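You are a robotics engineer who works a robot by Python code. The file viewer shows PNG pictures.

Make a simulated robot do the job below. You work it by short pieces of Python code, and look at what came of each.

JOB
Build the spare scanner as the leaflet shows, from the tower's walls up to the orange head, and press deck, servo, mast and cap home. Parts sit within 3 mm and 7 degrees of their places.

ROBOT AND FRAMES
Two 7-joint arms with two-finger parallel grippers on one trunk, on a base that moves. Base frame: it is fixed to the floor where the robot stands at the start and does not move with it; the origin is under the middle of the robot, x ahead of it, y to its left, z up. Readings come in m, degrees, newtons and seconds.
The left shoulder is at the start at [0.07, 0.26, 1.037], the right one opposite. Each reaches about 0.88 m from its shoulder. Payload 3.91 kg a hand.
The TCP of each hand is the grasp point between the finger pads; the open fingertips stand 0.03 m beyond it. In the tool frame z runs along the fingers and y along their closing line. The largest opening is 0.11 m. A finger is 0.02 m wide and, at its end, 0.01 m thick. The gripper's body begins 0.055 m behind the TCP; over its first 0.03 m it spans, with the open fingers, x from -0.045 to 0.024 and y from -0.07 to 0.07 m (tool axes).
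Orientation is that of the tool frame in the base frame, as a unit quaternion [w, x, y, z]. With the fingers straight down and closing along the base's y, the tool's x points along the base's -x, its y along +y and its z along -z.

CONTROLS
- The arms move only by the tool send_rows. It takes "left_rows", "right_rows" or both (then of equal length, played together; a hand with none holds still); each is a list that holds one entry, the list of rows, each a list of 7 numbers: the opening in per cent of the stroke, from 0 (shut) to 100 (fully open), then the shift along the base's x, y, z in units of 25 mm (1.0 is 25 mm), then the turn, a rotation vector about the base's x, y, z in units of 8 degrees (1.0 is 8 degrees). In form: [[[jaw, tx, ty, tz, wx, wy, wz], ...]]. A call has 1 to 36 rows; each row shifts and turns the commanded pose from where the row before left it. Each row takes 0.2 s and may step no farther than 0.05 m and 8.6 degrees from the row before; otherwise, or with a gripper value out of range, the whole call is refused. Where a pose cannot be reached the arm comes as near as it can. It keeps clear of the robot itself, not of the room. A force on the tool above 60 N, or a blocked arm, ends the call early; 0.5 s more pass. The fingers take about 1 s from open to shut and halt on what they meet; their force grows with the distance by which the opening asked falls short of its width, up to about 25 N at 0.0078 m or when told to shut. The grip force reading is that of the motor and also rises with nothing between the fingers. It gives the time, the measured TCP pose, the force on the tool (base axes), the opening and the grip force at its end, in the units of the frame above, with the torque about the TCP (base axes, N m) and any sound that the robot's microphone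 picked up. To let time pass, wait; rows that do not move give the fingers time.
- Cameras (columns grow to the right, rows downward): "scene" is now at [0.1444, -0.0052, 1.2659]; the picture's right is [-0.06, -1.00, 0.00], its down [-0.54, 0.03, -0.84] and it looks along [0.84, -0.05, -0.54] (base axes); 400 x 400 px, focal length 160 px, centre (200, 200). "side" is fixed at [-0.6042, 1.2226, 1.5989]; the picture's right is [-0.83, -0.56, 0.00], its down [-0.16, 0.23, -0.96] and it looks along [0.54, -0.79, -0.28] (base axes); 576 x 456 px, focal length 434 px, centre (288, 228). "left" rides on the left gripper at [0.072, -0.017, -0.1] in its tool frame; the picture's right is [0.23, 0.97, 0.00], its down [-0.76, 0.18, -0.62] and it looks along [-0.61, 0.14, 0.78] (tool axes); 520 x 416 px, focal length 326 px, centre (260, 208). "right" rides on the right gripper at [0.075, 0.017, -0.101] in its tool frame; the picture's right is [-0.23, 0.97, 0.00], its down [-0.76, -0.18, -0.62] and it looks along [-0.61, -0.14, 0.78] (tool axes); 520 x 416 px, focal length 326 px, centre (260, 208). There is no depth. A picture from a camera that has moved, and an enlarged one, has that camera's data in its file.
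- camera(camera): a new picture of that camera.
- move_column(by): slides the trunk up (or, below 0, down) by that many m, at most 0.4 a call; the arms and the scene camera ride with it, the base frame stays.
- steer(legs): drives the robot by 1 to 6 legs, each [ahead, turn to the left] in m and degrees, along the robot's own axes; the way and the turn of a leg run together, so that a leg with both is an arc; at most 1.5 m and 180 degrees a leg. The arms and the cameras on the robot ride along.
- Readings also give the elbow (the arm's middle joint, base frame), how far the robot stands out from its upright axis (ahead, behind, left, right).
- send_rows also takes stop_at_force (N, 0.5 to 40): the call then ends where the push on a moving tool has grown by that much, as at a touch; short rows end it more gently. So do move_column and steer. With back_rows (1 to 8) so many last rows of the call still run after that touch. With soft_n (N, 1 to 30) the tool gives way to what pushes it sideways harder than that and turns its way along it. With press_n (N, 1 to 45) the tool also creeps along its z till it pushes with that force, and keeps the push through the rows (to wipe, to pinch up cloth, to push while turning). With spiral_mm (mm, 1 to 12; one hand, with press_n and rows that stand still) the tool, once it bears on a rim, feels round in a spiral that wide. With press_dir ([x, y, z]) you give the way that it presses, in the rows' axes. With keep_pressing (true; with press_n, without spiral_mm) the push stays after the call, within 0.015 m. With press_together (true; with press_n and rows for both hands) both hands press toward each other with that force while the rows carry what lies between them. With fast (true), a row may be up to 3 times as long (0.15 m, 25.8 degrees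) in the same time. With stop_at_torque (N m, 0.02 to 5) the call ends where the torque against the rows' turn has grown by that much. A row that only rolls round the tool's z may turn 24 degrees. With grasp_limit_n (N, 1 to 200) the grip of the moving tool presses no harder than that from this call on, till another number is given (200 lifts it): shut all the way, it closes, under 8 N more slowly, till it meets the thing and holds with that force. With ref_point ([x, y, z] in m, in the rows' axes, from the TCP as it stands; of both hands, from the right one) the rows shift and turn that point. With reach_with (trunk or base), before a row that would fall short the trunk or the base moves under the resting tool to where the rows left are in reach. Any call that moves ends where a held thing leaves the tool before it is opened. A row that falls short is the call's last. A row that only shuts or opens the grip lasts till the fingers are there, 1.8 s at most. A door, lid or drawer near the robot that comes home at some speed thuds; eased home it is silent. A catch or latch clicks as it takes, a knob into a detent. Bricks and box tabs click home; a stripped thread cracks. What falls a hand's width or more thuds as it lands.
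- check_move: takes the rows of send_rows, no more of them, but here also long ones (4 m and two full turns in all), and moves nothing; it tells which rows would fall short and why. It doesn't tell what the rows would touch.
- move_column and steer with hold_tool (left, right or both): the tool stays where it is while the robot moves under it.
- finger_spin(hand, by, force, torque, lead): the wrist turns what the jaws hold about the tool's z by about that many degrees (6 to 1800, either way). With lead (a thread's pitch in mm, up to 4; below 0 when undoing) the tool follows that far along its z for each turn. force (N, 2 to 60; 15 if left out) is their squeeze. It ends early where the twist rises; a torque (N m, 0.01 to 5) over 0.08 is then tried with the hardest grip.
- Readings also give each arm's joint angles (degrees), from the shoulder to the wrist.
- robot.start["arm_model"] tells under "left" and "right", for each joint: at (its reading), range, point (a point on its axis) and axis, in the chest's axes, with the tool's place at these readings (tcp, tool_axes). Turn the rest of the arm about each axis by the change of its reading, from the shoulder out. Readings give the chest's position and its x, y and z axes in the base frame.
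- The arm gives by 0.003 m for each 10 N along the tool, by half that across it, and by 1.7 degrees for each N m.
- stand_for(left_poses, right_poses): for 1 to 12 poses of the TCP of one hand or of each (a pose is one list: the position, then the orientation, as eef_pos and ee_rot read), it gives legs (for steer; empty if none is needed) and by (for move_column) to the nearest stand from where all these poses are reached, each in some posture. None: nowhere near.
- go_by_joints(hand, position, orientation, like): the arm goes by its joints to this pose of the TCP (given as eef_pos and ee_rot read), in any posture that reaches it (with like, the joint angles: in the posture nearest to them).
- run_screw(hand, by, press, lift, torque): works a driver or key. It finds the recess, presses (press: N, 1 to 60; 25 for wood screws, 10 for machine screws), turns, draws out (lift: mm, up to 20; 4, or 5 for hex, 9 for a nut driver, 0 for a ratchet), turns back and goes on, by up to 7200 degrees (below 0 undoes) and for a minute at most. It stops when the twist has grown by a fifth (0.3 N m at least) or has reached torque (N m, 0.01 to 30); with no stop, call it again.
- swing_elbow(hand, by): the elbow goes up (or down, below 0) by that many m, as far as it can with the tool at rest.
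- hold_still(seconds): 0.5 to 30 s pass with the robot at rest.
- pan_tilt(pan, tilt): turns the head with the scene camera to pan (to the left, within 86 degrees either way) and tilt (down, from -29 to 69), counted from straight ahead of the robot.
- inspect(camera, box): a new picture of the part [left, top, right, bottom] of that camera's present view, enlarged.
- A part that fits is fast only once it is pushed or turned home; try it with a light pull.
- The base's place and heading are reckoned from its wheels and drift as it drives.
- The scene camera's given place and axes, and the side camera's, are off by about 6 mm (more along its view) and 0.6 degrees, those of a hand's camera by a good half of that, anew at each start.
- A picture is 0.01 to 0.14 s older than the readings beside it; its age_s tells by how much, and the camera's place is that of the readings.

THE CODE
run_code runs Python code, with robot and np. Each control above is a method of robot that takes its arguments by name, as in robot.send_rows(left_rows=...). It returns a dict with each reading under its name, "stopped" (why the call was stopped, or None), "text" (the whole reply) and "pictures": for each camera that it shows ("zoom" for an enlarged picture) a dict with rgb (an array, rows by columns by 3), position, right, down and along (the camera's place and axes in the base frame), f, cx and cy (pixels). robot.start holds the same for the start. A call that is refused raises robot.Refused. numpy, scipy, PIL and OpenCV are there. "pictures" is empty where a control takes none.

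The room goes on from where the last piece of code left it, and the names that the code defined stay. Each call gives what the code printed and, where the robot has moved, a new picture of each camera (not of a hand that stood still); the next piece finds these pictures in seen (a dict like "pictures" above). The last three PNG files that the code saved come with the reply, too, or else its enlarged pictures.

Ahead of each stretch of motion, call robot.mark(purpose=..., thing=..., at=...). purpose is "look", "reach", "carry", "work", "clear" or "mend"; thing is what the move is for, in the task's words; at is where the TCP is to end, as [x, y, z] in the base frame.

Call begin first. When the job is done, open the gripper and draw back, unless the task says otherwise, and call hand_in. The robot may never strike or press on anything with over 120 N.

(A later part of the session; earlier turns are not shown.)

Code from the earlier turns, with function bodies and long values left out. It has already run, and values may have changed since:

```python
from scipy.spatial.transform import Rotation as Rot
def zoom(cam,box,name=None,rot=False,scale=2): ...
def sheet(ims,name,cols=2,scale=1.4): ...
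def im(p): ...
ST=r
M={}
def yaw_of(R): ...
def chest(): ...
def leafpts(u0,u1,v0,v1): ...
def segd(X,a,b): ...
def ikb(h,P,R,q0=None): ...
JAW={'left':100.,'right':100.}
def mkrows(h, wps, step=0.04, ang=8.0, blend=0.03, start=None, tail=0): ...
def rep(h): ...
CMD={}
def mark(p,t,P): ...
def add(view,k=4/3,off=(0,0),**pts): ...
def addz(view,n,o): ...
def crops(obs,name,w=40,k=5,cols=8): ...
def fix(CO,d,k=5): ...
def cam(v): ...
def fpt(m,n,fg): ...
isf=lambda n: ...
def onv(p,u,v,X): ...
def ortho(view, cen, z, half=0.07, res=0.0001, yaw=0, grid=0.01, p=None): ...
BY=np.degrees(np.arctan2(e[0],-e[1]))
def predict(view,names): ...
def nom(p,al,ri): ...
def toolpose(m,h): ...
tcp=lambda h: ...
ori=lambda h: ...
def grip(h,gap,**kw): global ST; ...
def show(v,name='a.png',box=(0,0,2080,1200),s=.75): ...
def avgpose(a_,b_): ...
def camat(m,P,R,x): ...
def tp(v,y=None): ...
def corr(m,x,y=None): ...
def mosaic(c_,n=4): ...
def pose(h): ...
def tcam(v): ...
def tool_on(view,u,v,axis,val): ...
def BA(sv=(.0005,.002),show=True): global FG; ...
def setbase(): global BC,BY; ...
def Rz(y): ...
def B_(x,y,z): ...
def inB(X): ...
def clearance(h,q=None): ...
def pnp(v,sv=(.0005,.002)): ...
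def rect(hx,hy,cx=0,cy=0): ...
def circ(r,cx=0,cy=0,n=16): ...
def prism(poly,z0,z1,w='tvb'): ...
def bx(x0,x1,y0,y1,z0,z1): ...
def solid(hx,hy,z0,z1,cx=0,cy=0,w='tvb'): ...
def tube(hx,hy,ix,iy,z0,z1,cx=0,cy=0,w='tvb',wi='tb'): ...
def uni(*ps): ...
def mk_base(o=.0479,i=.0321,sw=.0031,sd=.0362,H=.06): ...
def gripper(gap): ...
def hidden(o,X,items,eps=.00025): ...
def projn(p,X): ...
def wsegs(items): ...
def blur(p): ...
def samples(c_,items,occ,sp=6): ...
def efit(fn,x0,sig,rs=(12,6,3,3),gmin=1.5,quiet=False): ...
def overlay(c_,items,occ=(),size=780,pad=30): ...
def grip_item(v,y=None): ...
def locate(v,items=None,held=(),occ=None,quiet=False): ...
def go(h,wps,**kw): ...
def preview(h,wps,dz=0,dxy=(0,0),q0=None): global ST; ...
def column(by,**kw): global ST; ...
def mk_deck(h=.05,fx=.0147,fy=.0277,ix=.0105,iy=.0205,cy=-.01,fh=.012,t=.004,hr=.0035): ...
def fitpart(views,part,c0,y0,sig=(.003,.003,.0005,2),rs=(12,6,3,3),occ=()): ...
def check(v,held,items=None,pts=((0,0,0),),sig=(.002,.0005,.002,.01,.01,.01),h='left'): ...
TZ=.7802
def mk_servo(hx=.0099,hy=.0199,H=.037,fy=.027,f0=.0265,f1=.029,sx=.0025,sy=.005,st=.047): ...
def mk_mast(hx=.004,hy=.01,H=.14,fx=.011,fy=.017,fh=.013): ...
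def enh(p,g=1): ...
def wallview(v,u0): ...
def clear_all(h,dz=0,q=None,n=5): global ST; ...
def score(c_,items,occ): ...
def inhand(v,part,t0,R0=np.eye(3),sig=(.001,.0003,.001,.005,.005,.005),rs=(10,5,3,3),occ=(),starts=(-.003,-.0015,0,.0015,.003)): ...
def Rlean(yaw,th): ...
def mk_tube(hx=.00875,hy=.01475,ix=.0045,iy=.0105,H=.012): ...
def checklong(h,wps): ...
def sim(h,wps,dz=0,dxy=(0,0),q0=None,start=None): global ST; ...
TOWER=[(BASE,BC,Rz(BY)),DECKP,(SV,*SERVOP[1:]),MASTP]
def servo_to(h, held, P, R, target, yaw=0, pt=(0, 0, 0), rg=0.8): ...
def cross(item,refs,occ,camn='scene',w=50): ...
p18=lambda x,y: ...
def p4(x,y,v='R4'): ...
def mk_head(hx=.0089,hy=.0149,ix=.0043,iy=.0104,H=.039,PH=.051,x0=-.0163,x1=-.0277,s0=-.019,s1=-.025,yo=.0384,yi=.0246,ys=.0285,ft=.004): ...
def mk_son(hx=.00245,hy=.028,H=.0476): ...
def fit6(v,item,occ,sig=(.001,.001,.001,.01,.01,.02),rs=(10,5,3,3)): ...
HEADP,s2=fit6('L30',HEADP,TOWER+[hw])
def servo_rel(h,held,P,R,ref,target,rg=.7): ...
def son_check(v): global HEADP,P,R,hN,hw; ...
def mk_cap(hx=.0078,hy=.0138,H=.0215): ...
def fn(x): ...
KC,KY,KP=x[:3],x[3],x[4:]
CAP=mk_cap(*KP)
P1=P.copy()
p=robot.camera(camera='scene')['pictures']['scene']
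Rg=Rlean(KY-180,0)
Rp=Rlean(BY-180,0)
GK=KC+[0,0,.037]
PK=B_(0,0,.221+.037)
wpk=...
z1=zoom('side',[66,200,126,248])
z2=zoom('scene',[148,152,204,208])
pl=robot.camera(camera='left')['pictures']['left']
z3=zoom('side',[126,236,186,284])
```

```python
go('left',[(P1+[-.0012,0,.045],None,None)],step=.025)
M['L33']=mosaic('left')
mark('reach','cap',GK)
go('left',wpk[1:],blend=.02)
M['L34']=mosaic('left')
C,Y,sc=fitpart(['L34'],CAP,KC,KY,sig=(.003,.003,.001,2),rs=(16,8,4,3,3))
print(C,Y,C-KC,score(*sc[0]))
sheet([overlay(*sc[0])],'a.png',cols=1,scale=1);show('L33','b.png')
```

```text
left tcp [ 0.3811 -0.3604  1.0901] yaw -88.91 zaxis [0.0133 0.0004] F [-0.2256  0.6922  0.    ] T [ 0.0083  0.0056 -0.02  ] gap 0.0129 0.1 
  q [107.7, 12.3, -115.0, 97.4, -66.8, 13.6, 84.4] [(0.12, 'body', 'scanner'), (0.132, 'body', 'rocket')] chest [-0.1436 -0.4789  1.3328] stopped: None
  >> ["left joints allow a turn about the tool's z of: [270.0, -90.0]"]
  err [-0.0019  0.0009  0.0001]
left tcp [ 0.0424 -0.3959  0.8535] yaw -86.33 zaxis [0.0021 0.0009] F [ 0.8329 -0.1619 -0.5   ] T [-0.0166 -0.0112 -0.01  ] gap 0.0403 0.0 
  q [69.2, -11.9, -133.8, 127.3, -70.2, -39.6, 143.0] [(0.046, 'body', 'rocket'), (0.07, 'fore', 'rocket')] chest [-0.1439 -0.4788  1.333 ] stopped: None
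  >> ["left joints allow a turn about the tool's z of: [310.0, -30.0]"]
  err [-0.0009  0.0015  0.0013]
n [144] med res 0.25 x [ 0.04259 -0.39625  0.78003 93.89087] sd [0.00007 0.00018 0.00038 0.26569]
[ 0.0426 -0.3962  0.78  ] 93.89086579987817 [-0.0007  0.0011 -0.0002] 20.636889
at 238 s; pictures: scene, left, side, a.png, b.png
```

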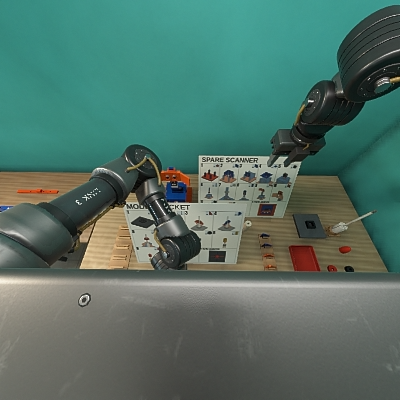

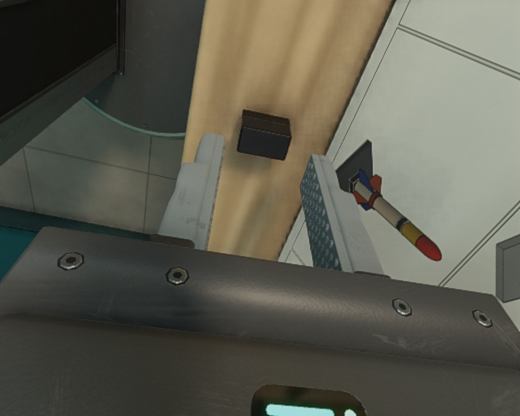

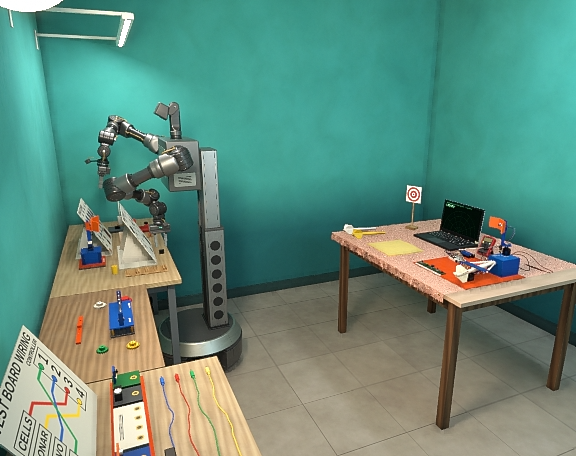

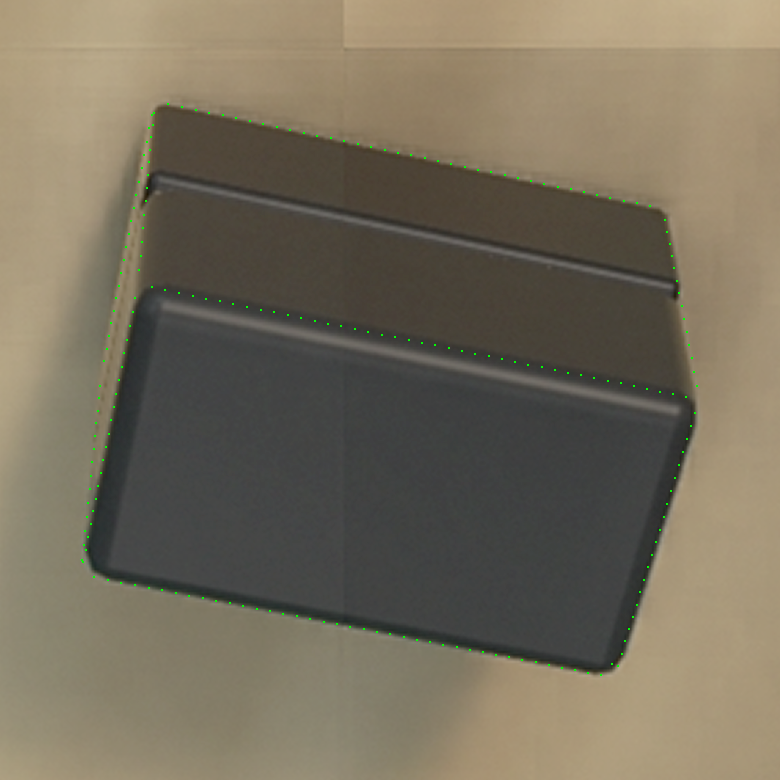

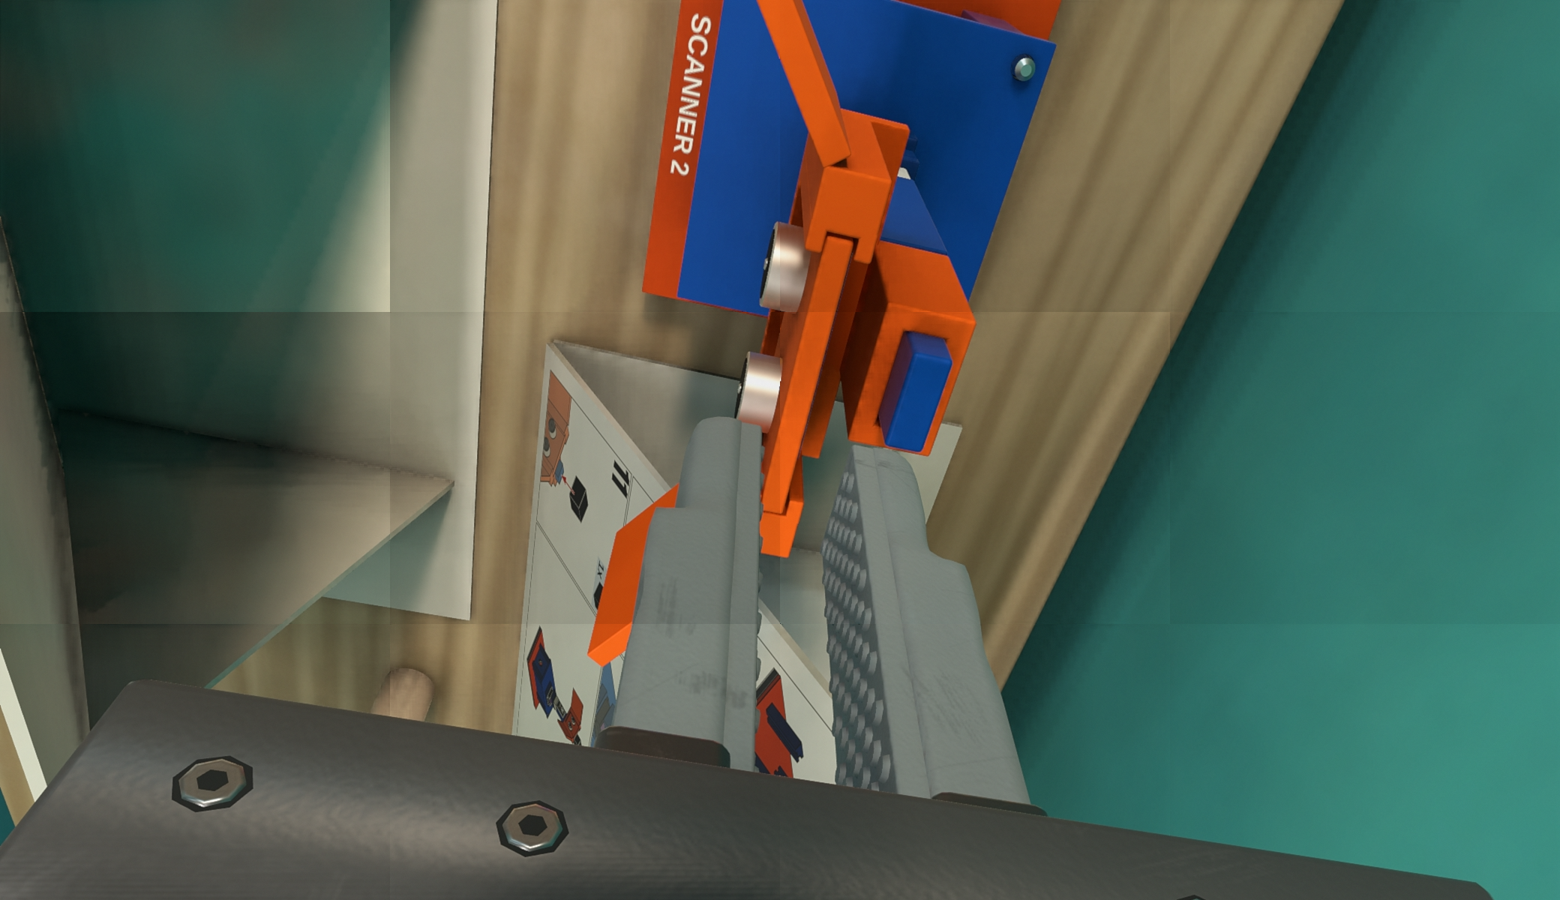

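```python
P,R=tp('L34');G=C+[0,0,.037];G[2]=TZ+.037
Pn=CMD['left'][0]+G-P;print(G-P,Pn)
go('left',[(Pn,Rz(Y-180-yaw_of(R))@CMD['left'][1],None)],step=.02,tail=1)
M['L35']=mosaic('left')
C,Y,sc=fitpart(['L35'],CAP,C,Y,sig=(.003,.003,.001,2),rs=(16,8,4,3,3))
P,R=tp('L35');h0=(CAP,R.T@(C-P),R.T@Rz(Y));print(h0[1],Y-180-yaw_of(R),score(*sc[0]))
sheet([overlay(*sc[0])],'a.png',cols=1,scale=1)
```

```text
[ 0.0002 -0.0004 -0.0363] [ 0.0435 -0.3977  0.8159]
left tcp [ 0.0412 -0.3972  0.8161] yaw -86.26 zaxis [0.0008 0.0007] F [ 0.4145  0.2796 -0.2   ] T [ 0.0137  0.0334 -0.01  ] gap 0.0403 0.0 
  q [62.6, -7.0, -132.6, 119.9, -69.6, -42.5, 132.4] [(0.027, 'body', 'rocket'), (0.037, 'fore', 'rocket')] chest [-0.1438 -0.4795  1.333 ] stopped: None
  >> ["left joints allow a turn about the tool's z of: [300.0, -40.0]"]
  err [-0.0023  0.0005  0.0002]
n [178] med res 0.26 x [ 0.04234 -0.39638  0.78007 93.90742] sd [0.00005 0.00014 0.00024 0.21268]
[0.0007 0.0012 0.0361] 0.1624908375859917 22.097828
at 239 s; pictures: scene, left, side, a.png
```

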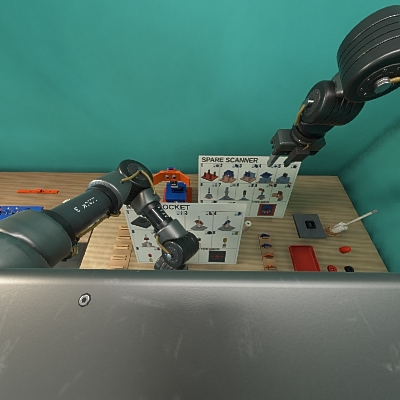

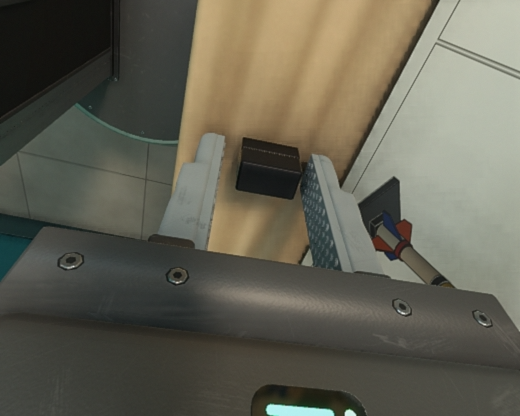

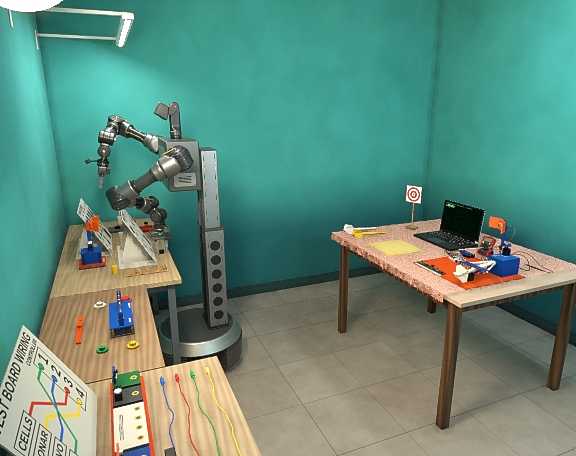

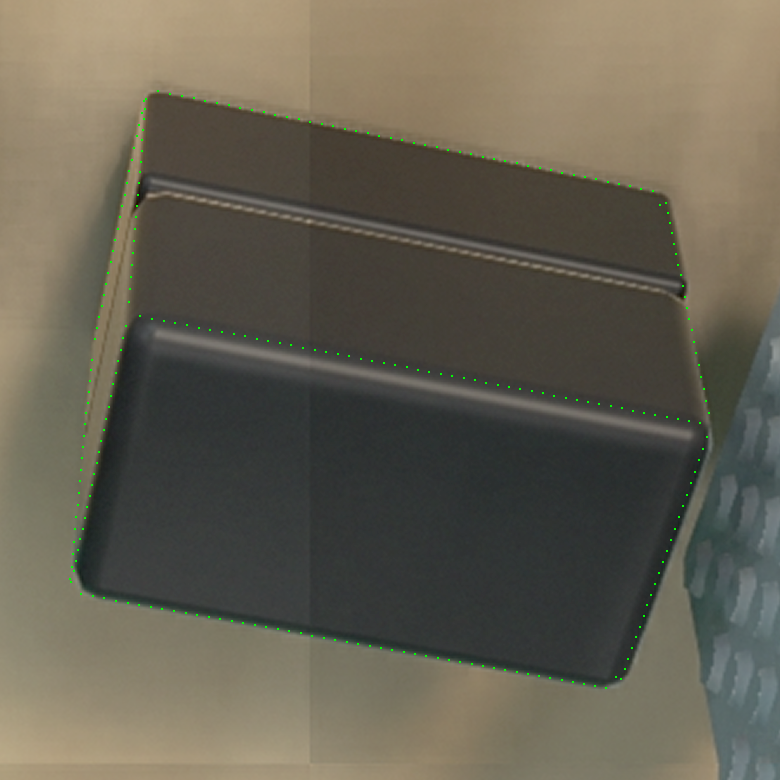

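```python
grip('left',0)
h0=(CAP,np.array([h0[1][0],0,h0[1][2]]),h0[2])
M['L36']=mosaic('left');hK,it=inhand('L36',*h0,sig=(.001,.0005,.0005,.005,.005,.005))
print(hK[1],np.degrees(Rot.from_matrix(h0[2].T@hK[2]).as_rotvec()),score(*it))
sheet([overlay(*it)],'a.png',cols=1,scale=1)
G=CMD['left'][0]
Hov=B_(0,0,.230+.012+.036)
wb=[(G+[0,0,.035],None,None),(G+[.03,0,.11],None,None),((.15,-.38,1.06),None,None),((.24,-.37,1.13),Rlean(-115,0),None),(Hov+[-.03,0,.05],Rp,None),(Hov+[0,0,.03],Rp,None),(Hov,Rp,None)]
go('left',wb,blend=.02,check=True);sim('left',wb)
```

```text
left tcp [ 0.0409 -0.3974  0.8171] yaw -86.34 zaxis [0.0011 0.0004] F [-0.6922 -0.2256  1.6   ] T [-0.0443 -0.0058  0.02  ] gap 0.0271 24.7 
  q [62.7, -7.1, -132.6, 120.1, -69.7, -42.4, 132.6] [(0.028, 'body', 'rocket'), (0.037, 'fore', 'rocket')] chest [-0.1439 -0.4791  1.333 ] stopped: None
  >> ["left joints allow a turn about the tool's z of: [300.0, -40.0]"]
in hand [ 0.0011 -0.0003  0.0362] [-0.059   0.6292  0.1148] [9.3, 9.8, 22.5, 19.8, 4.8]
[ 0.0011 -0.0003  0.0362] [-0.0608 -0.6292 -0.1143] 22.456062
22 every row is in reach
[ 0.044 -0.398  0.851] -86 0.0 [  67  -10 -131  127  -74  -40  142] (0.044, 'body', 'rocket')
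[ 0.074 -0.398  0.926] -86 0.0 [  80  -10 -123  137  -75  -30  150] (0.049, 'body', 'rocket')
[ 0.15 -0.38  1.06] -86 0.0 [ 109    2 -115  143  -60   -6  139] (0.058, 'body', 'rocket')
[ 0.24 -0.37  1.13] -115 0.0 [ 118   13 -112  130  -61   12   88] (0.095, 'body', 'rocket')
[ 0.376 -0.357  1.123] -179 0.0 [ 118   10 -125  101  -56   22   -1] (0.108, 'cam', 'wall')
[ 0.406 -0.357  1.103] -179 0.0 [ 115    8 -128   93  -55   23   -6] (0.078, 'cam', 'wall')
[ 0.406 -0.357  1.073] -179 0.0 [ 112    8 -129   92  -53   20   -6] (0.078, 'cam', 'wall')
at 240 s; pictures: scene, left, side, a.png
```

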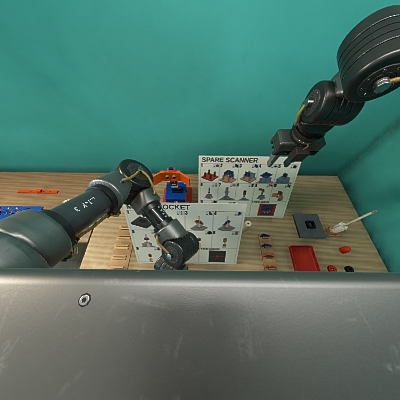

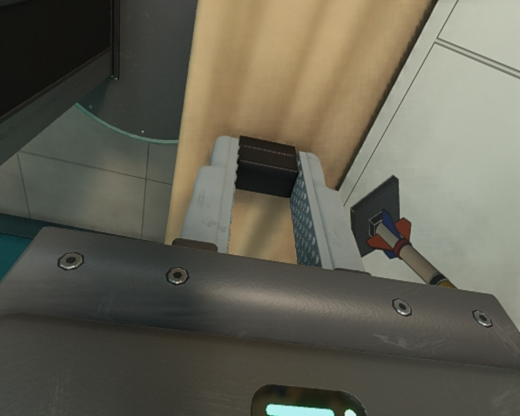

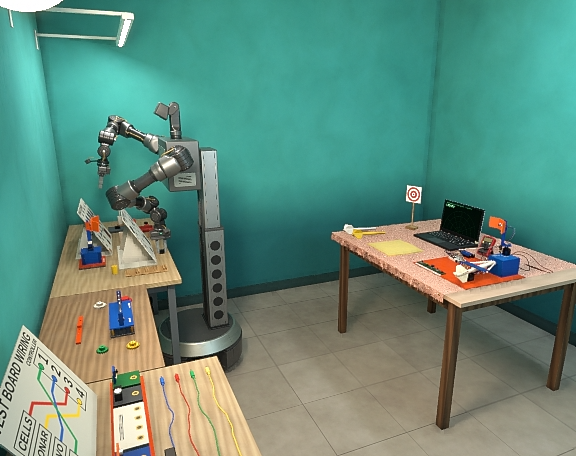

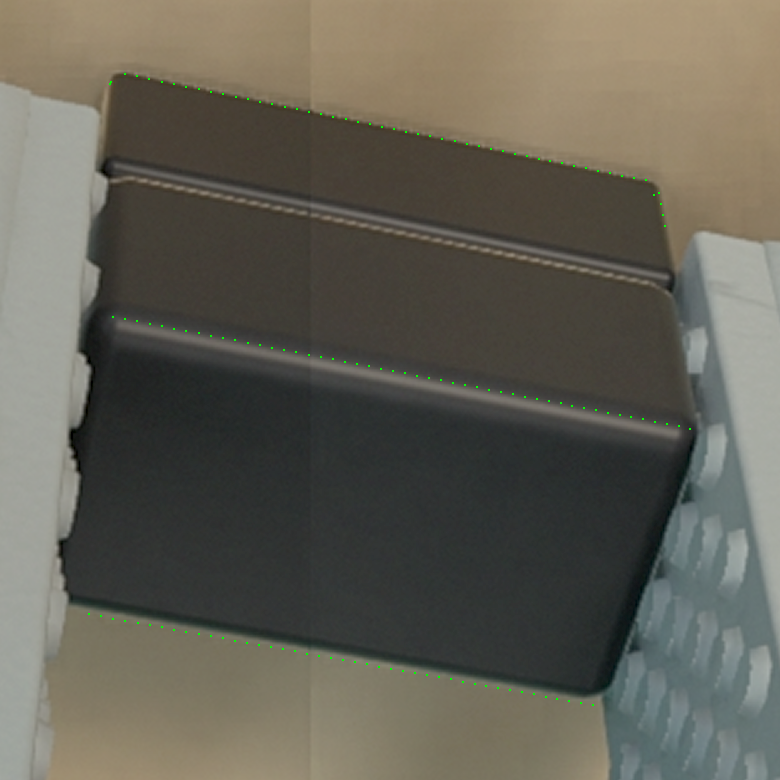

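```python
mark('carry','cap',PK)
go('left',wb,blend=.02,tail=1)
TW=TOWER+[HEADP]
held,P,R=check('L37',h0,items=TW,sig=(.001,.0005,.0005,.005,.005,.005),h='left')
show('L37','b.png')
```

```text
left tcp [ 0.4046 -0.3564  1.0748] yaw -178.61 zaxis [0.0026 0.0029] F [-0.6652 -0.0868 -0.5   ] T [0.0166 0.0112 0.05  ] gap 0.0271 25.1 
  q [106.4, 10.6, -118.7, 90.5, -64.4, 15.8, -10.2] [(0.081, 'cam', 'wall'), (0.106, 'body', 'scanner')] chest [-0.1457 -0.4776  1.3347] stopped: None
  >> ["left joints allow a turn about the tool's z of: [170.0, -190.0]"]
  err [-0.0017  0.0004  0.0017]
in hand [ 0.0014 -0.0002  0.0361] [-0.0572 -0.5313  0.0625] [9.0, 4.0, 22.8, 22.8, 11.1]
n [1175] med res 0.65 x [ 0.00042 -0.00036 -0.00135  0.00266  0.00272  0.00007] sd [0.0001  0.00006 0.00017 0.00033 0.00044 0.00088]
tcp [ 0.405  -0.3567  1.0734] inB [-0.0013  0.      0.2783] yaw-BY -179.91 z [-0.0001  0.0055] P-cmd [-1.3147  0.0072  0.3323]
part inB [array([0.    , 0.0005, 0.2423])] rot [0.3074 0.567  0.1923]
at 245 s; pictures: scene, left, side, a.png, b.png
```

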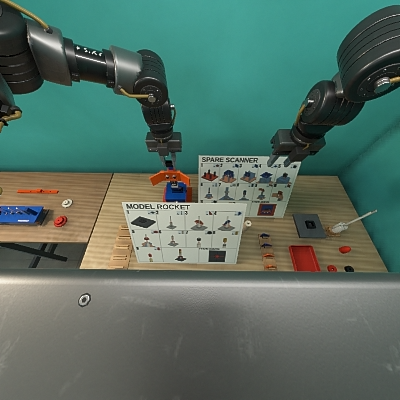

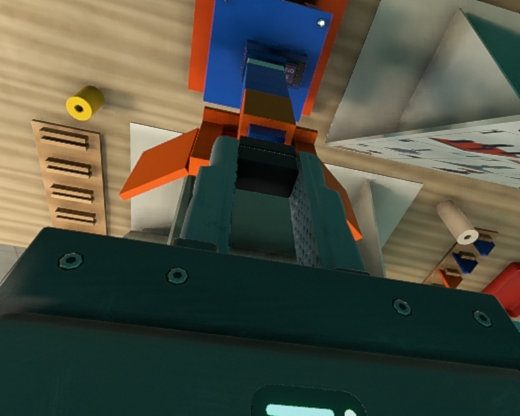

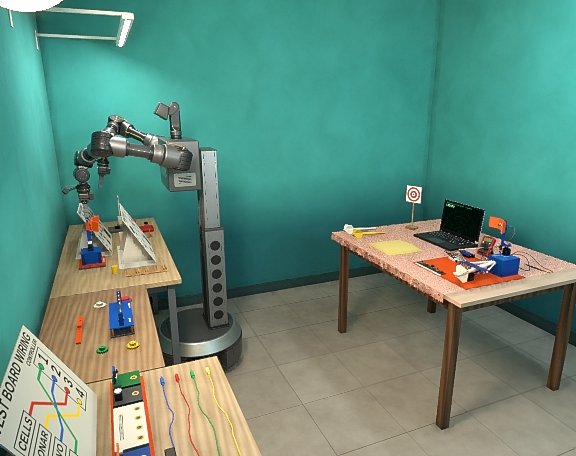

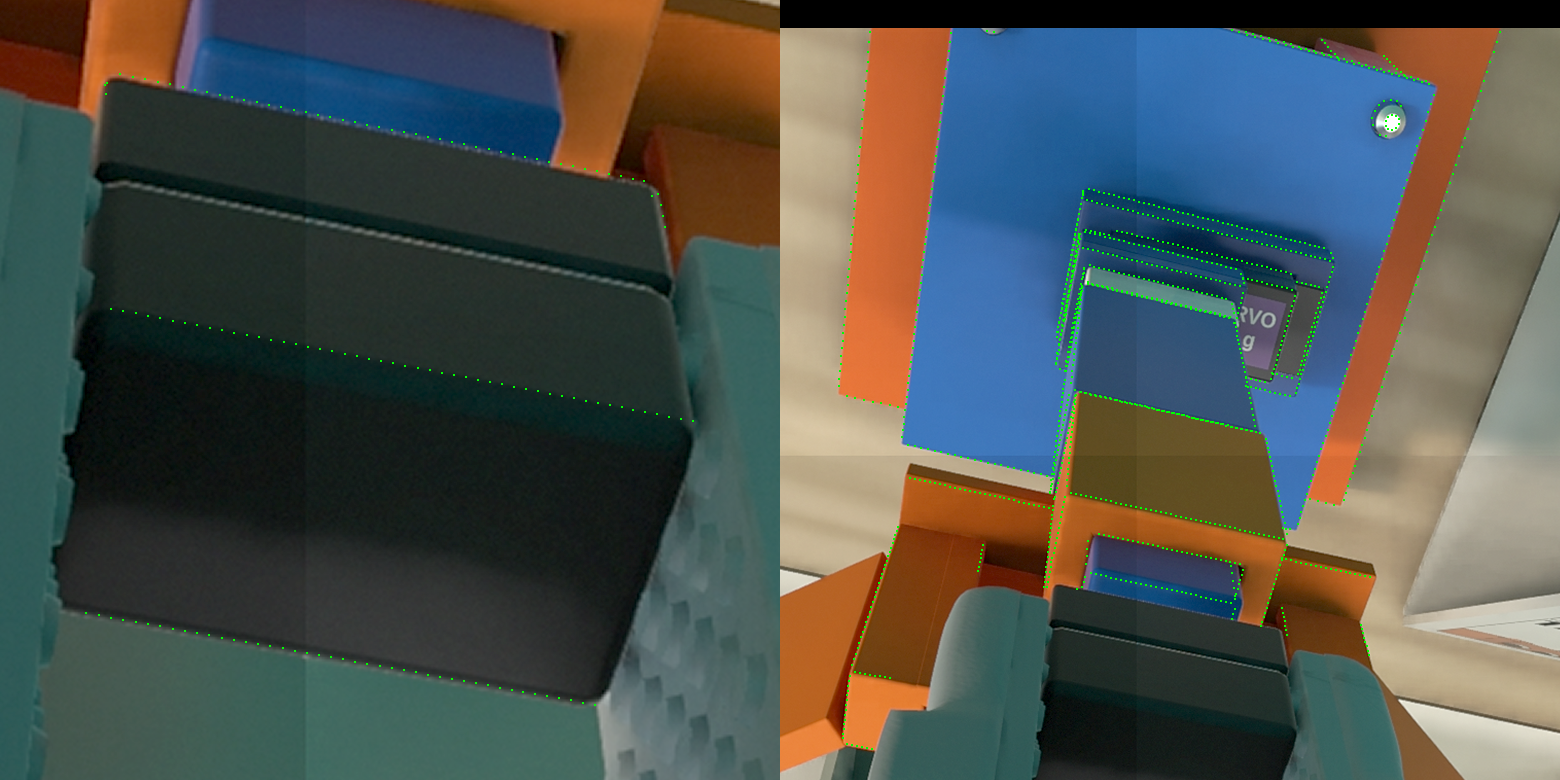

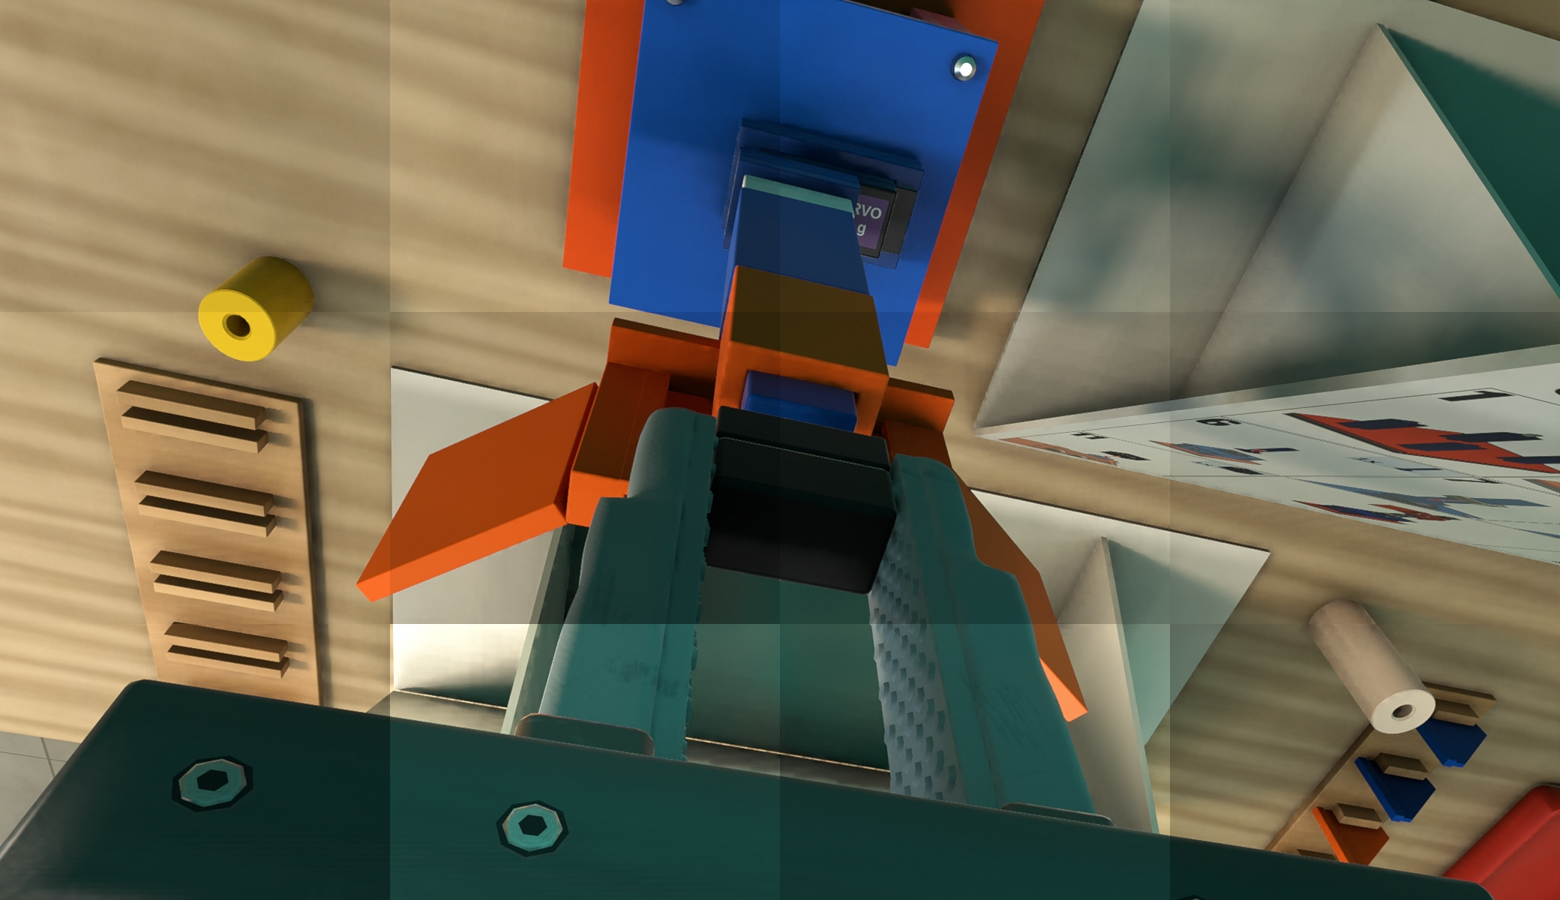

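```python
go('left',[servo_to('left',held,P,R,(0,-.0001,.2325),rg=.5)],step=.005,tail=1)
held,P,R=check('L38',h0,items=TW,sig=(.001,.0005,.0005,.005,.005,.005),h='left')
z1=zoom('side',[72,204,102,228]);z2=zoom('scene',[156,154,184,182])
sheet([im(z1),im(z2)],'b.png',cols=2,scale=1.5)
```

```text
left tcp [ 0.4054 -0.3576  1.0633] yaw -178.57 zaxis [0.0021 0.0023] F [-0.6112  0.1908  0.    ] T [ 0.0139 -0.0027 -0.01  ] gap 0.0271 25.0 
  q [105.3, 10.4, -119.0, 90.2, -63.9, 14.9, -10.2] [(0.081, 'cam', 'wall'), (0.097, 'body', 'scanner')] chest [-0.1453 -0.4775  1.3347] stopped: None
  >> ["left joints allow a turn about the tool's z of: [170.0, -190.0]"]
  err [-0.0007 -0.0004  0.    ]
in hand [ 0.0012 -0.0001  0.0363] [-0.0651 -0.6406  0.074 ] [9.1, 3.8, 22.5, 22.6, 11.2]
n [1170] med res 0.70 x [-0.00045  0.00045 -0.00039  0.00296  0.003   -0.00044] sd [0.00009 0.00007 0.00015 0.00037 0.00043 0.00085]
tcp [ 0.4049 -0.3572  1.0629] inB [-0.0014 -0.0004  0.2678] yaw-BY -179.90 z [-0.0009  0.0053] P-cmd [-1.1877  0.0413 -0.3793]
part inB [array([-0.0003, -0.0001,  0.2316])] rot [0.2863 0.7194 0.193 ]
at 246 s; pictures: scene, left, side, a.png, b.png
```

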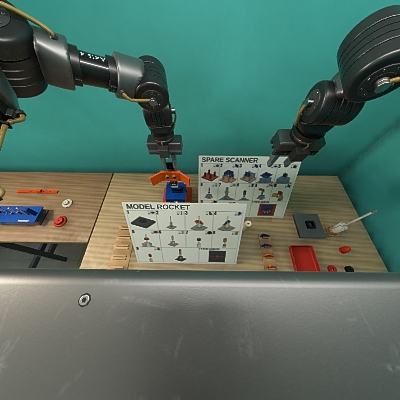

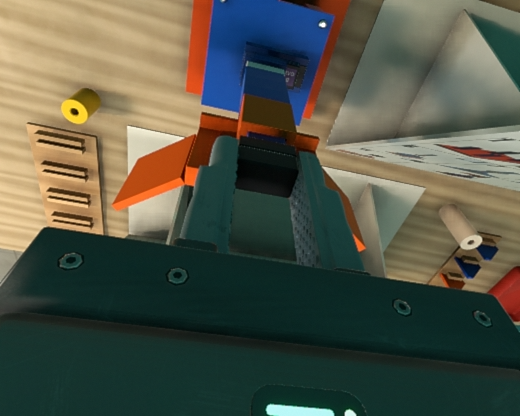

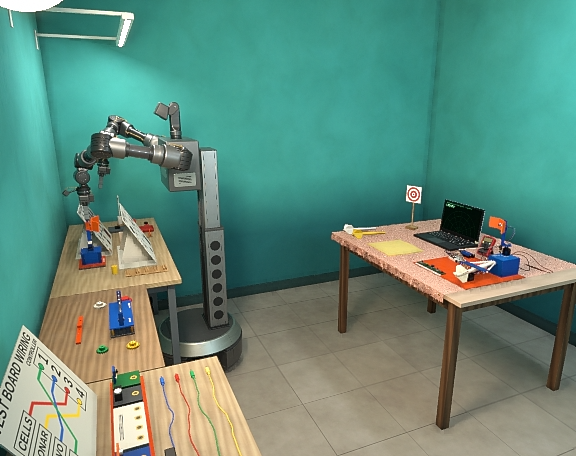

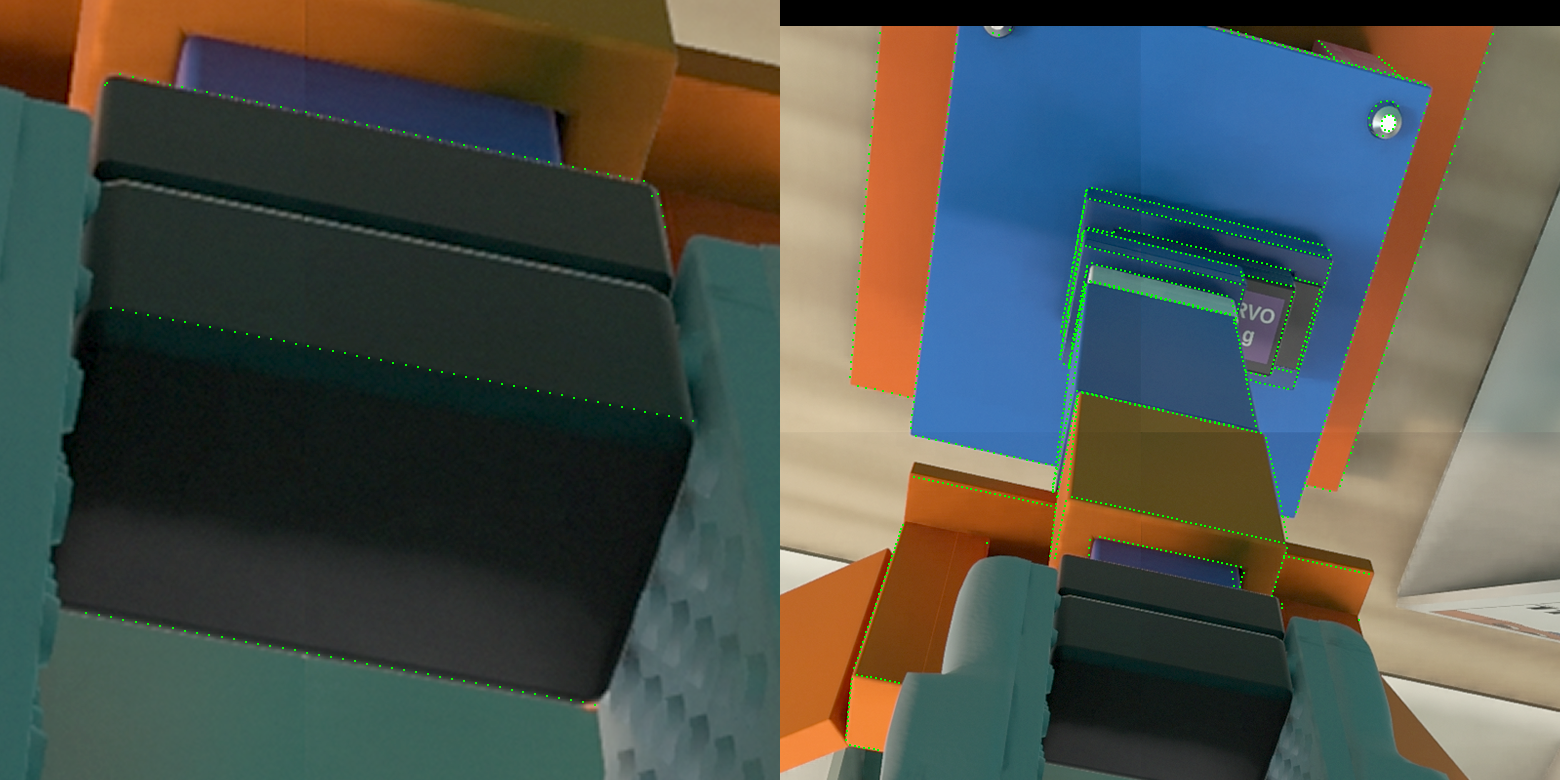

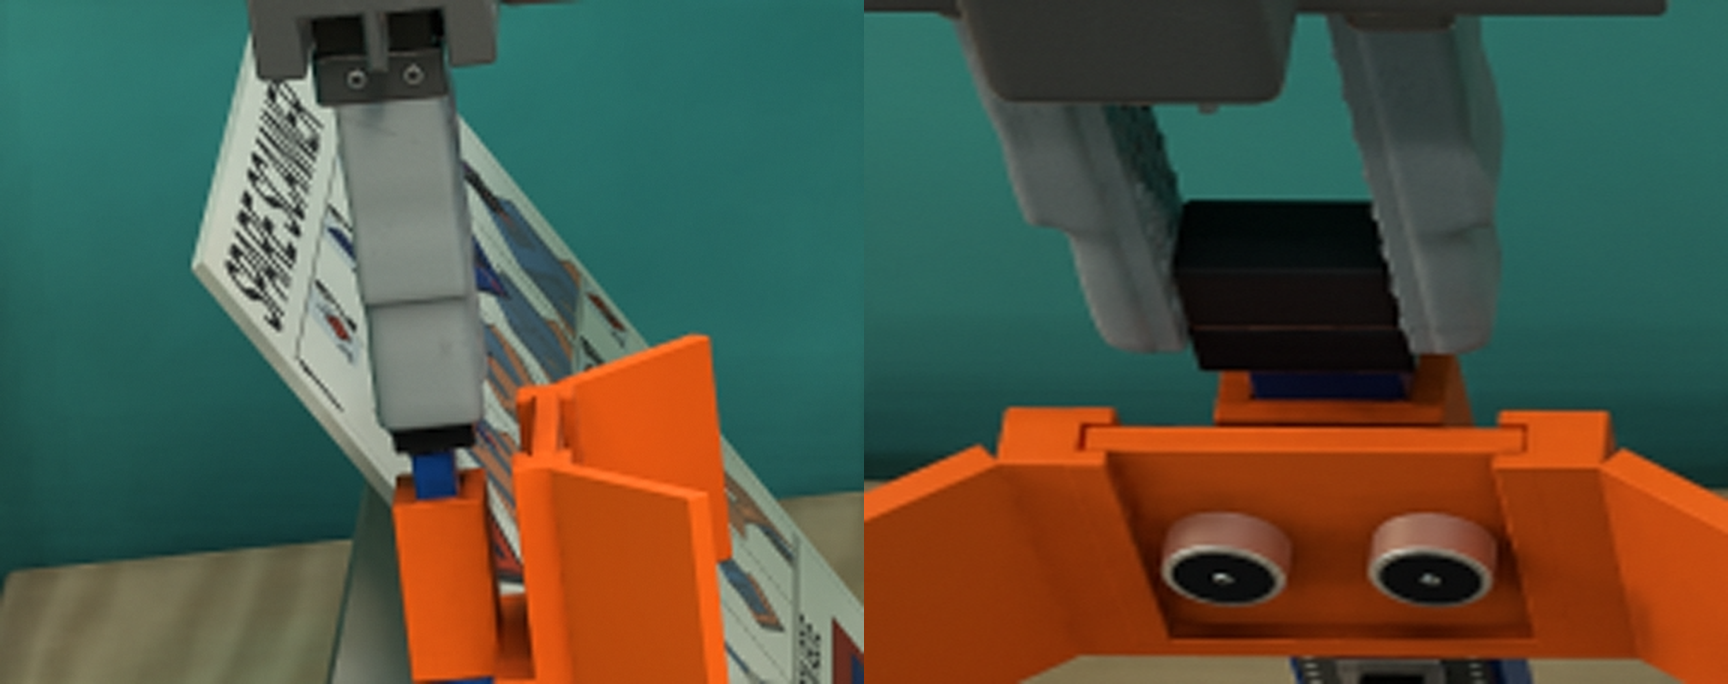

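```python
mark('work','cap',PK)
Pc_=CMD['left'][0].copy()
go('left',[(Pc_+[.0002,-.0002,-.015],None,None)],step=.002,stop_at_force=10)
print(ST['text'][-600:])
held,P,R=check('L39',h0,items=TW,sig=(.001,.0005,.0005,.005,.005,.005),h='left')
z1=zoom('side',[72,204,102,228]);z2=zoom('scene',[156,154,184,182])
sheet([im(z1),im(z2)],'b.png',cols=2,scale=1.5)
```

```text
left tcp [ 0.4047 -0.3564  1.0539] yaw -178.60 zaxis [ 0.0063 -0.0044] F [-0.3605 -0.002  -1.6   ] T [-0.1024 -0.0449  0.01  ] gap 0.0271 25.1 
  q [104.1, 10.7, -119.1, 90.0, -63.3, 13.7, -10.4] [(0.08, 'cam', 'wall'), (0.09, 'body', 'scanner')] chest [-0.1452 -0.4775  1.3346] stopped: stopped in row 9 (left hand): the force on the tool changed by as much as was asked; the commanded pose now lies on the row's line, as far along as the tool got
  >> ["left joints allow a turn about the tool's z of: [170.0, -190.0]", 'heard: snap, pop', "stopped in row 9 (left hand): the force on the tool changed by as much as was asked; the commanded pose now lies on the row's line, as far along as the tool got"]
  err [-0.0016  0.001   0.0056]
  (CMD z reset)
5.3, 127.1, -70.1, 3.4, -3.6]
right_elbow: [1.8807, -0.4835, 1.4811]
left joints allow a turn about the tool's z of: [170.0, -190.0]
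trunk travel left (down, up): [-0.844, 0.096]
robot x, y, heading: [1.2963, -0.52, 56.8]
stands out: [0.652, 0.284, 0.377, 0.546]
chest position: [1.2947, -0.5174, 1.3346]
chest axes: [[0.5458, 0.8379, -0.0003], [-0.8379, 0.5458, 0.0001], [0.0003, 0.0001, 1.0]]
head pan, tilt: [0.0, 60.1]
heard: snap, pop
stopped in row 9 (left hand): the force on the tool changed by as much as was asked; the commanded pose now lies on the row's line, as far along as the tool got
in hand [ 0.0015 -0.0004  0.0359] [-0.1791 -0.4722  0.1281] [10.2, 9.2, 19.2, 22.2, 8.1]
n [1080] med res 0.58 x [ 0.00097 -0.0007  -0.00158  0.00707  0.00619  0.00018] sd [0.00009 0.00005 0.00015 0.00031 0.00049 0.00082]
tcp [ 0.4057 -0.3571  1.0523] inB [-0.0006 -0.0003  0.2572] yaw-BY -179.89 z [0.0001 0.0026] P-cmd [-0.6132  0.3371 -1.5781]
part inB [array([0.0008, 0.0001, 0.2213])] rot [0.0201 0.5018 0.1453]
at 249 s; pictures: scene, left, side, a.png, b.png
```

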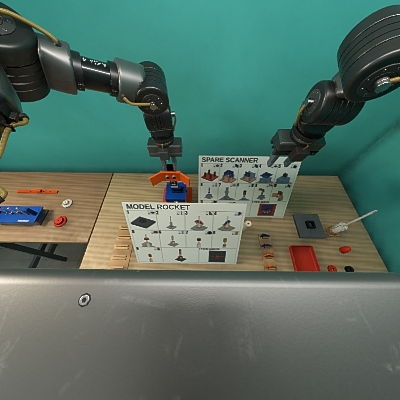

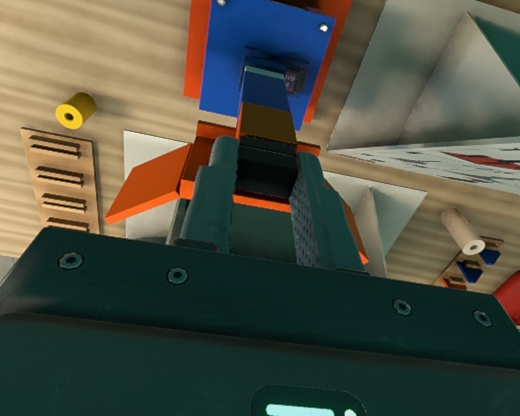

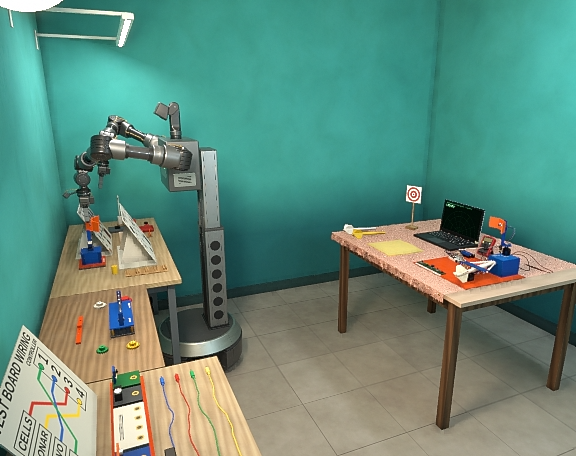

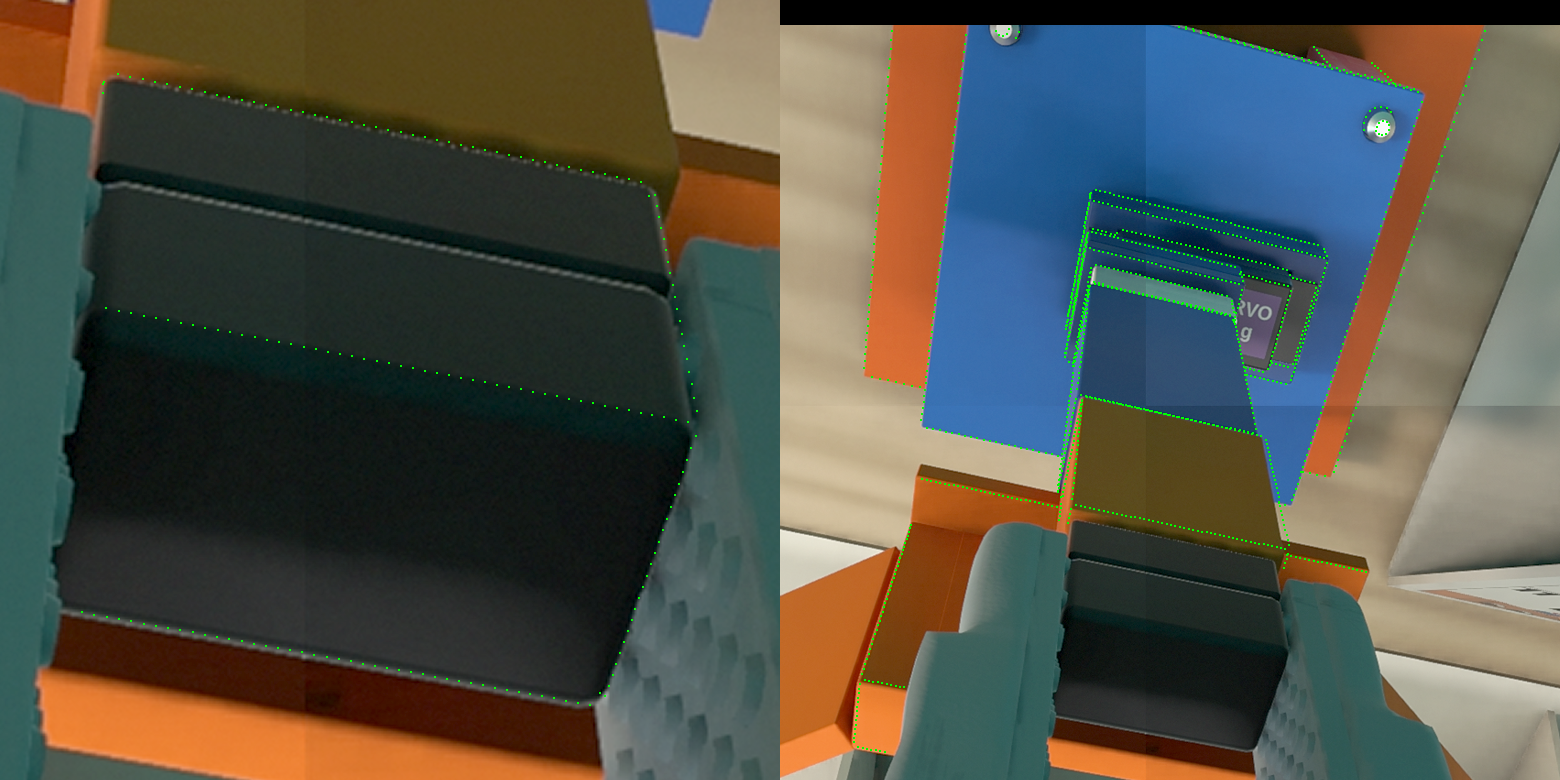

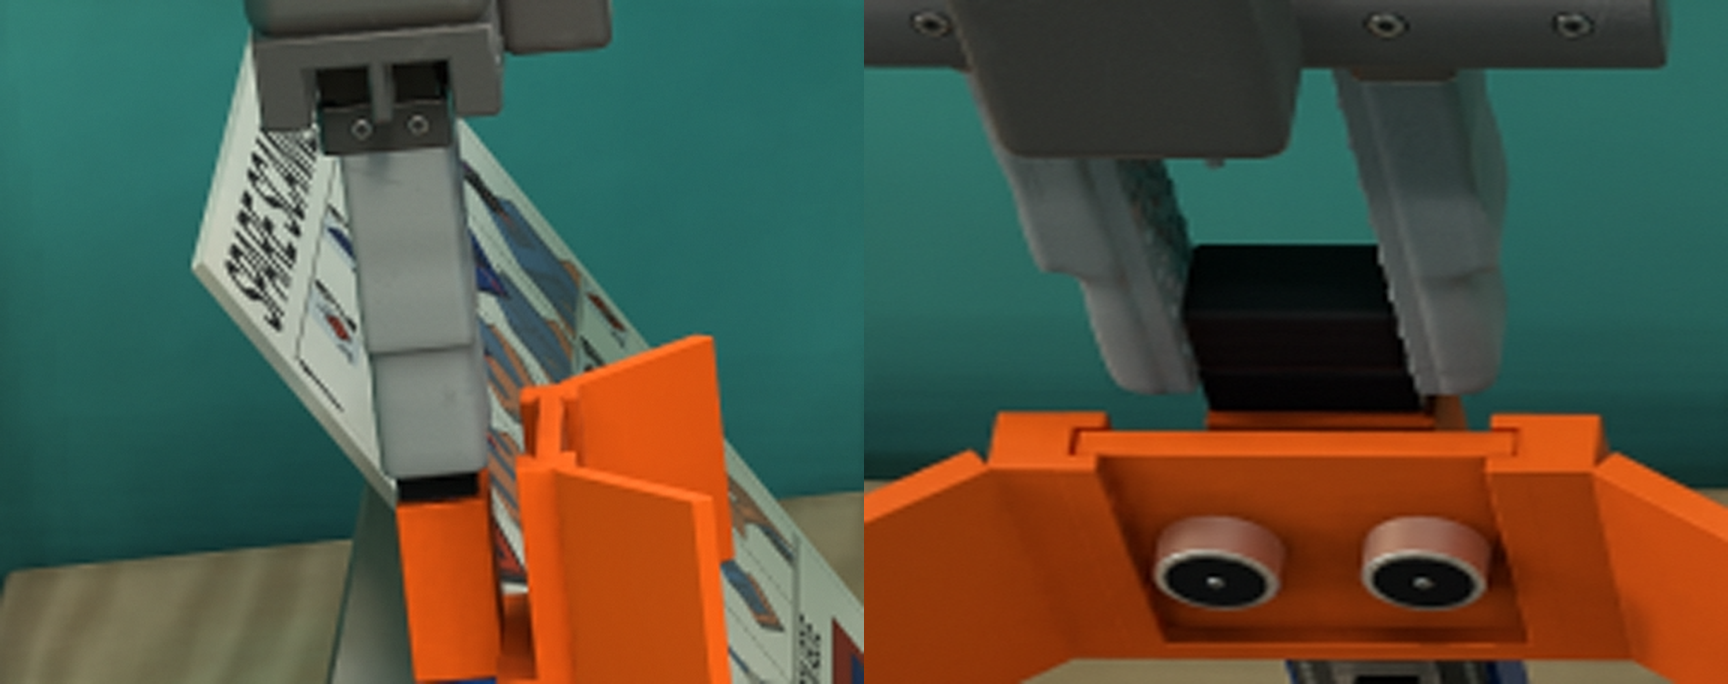

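```python
ST=robot.hold_still(seconds=1.0);rep('left')
zs1=zoom('side',[76,236,106,260]);zs2=zoom('scene',[164,176,192,204]);zs3=zoom('side',[72,246,112,278]);zs4=zoom('scene',[170,182,186,198])
sheet([im(zs1),im(zs2),im(zs3),im(zs4)],'a.png',cols=2,scale=1.5)
a=im(M['L38']).crop((880,100,1330,620));b=im(M['L39']).crop((880,110,1330,630))
sheet([a,b],'b.png',cols=2,scale=2)
print(len(TOWER),[inB(t[1]) for t in TW])
```

```text
left tcp [ 0.4053 -0.3562  1.0545] yaw -178.56 zaxis [ 0.006  -0.0034] F [ 0.9737 -0.5494  1.5   ] T [-0.0972  0.0189  0.    ] gap 0.0271 25.0 
  q [104.2, 10.6, -119.1, 90.0, -63.4, 13.7, -10.4] [(0.08, 'cam', 'wall'), (0.091, 'body', 'scanner')] chest [-0.1453 -0.4776  1.3347] stopped: None
6 [array([0., 0., 0.]), array([0.    , 0.    , 0.0648]), array([-0.    , -0.0098,  0.0501]), array([0.    , 0.0003, 0.0903]), array([0.    , 0.0003, 0.1036]), array([0.    , 0.0003, 0.1165]), array([ 0.0002, -0.0008,  0.1793])]
at 250 s; pictures: scene, side, a.png, b.png
```

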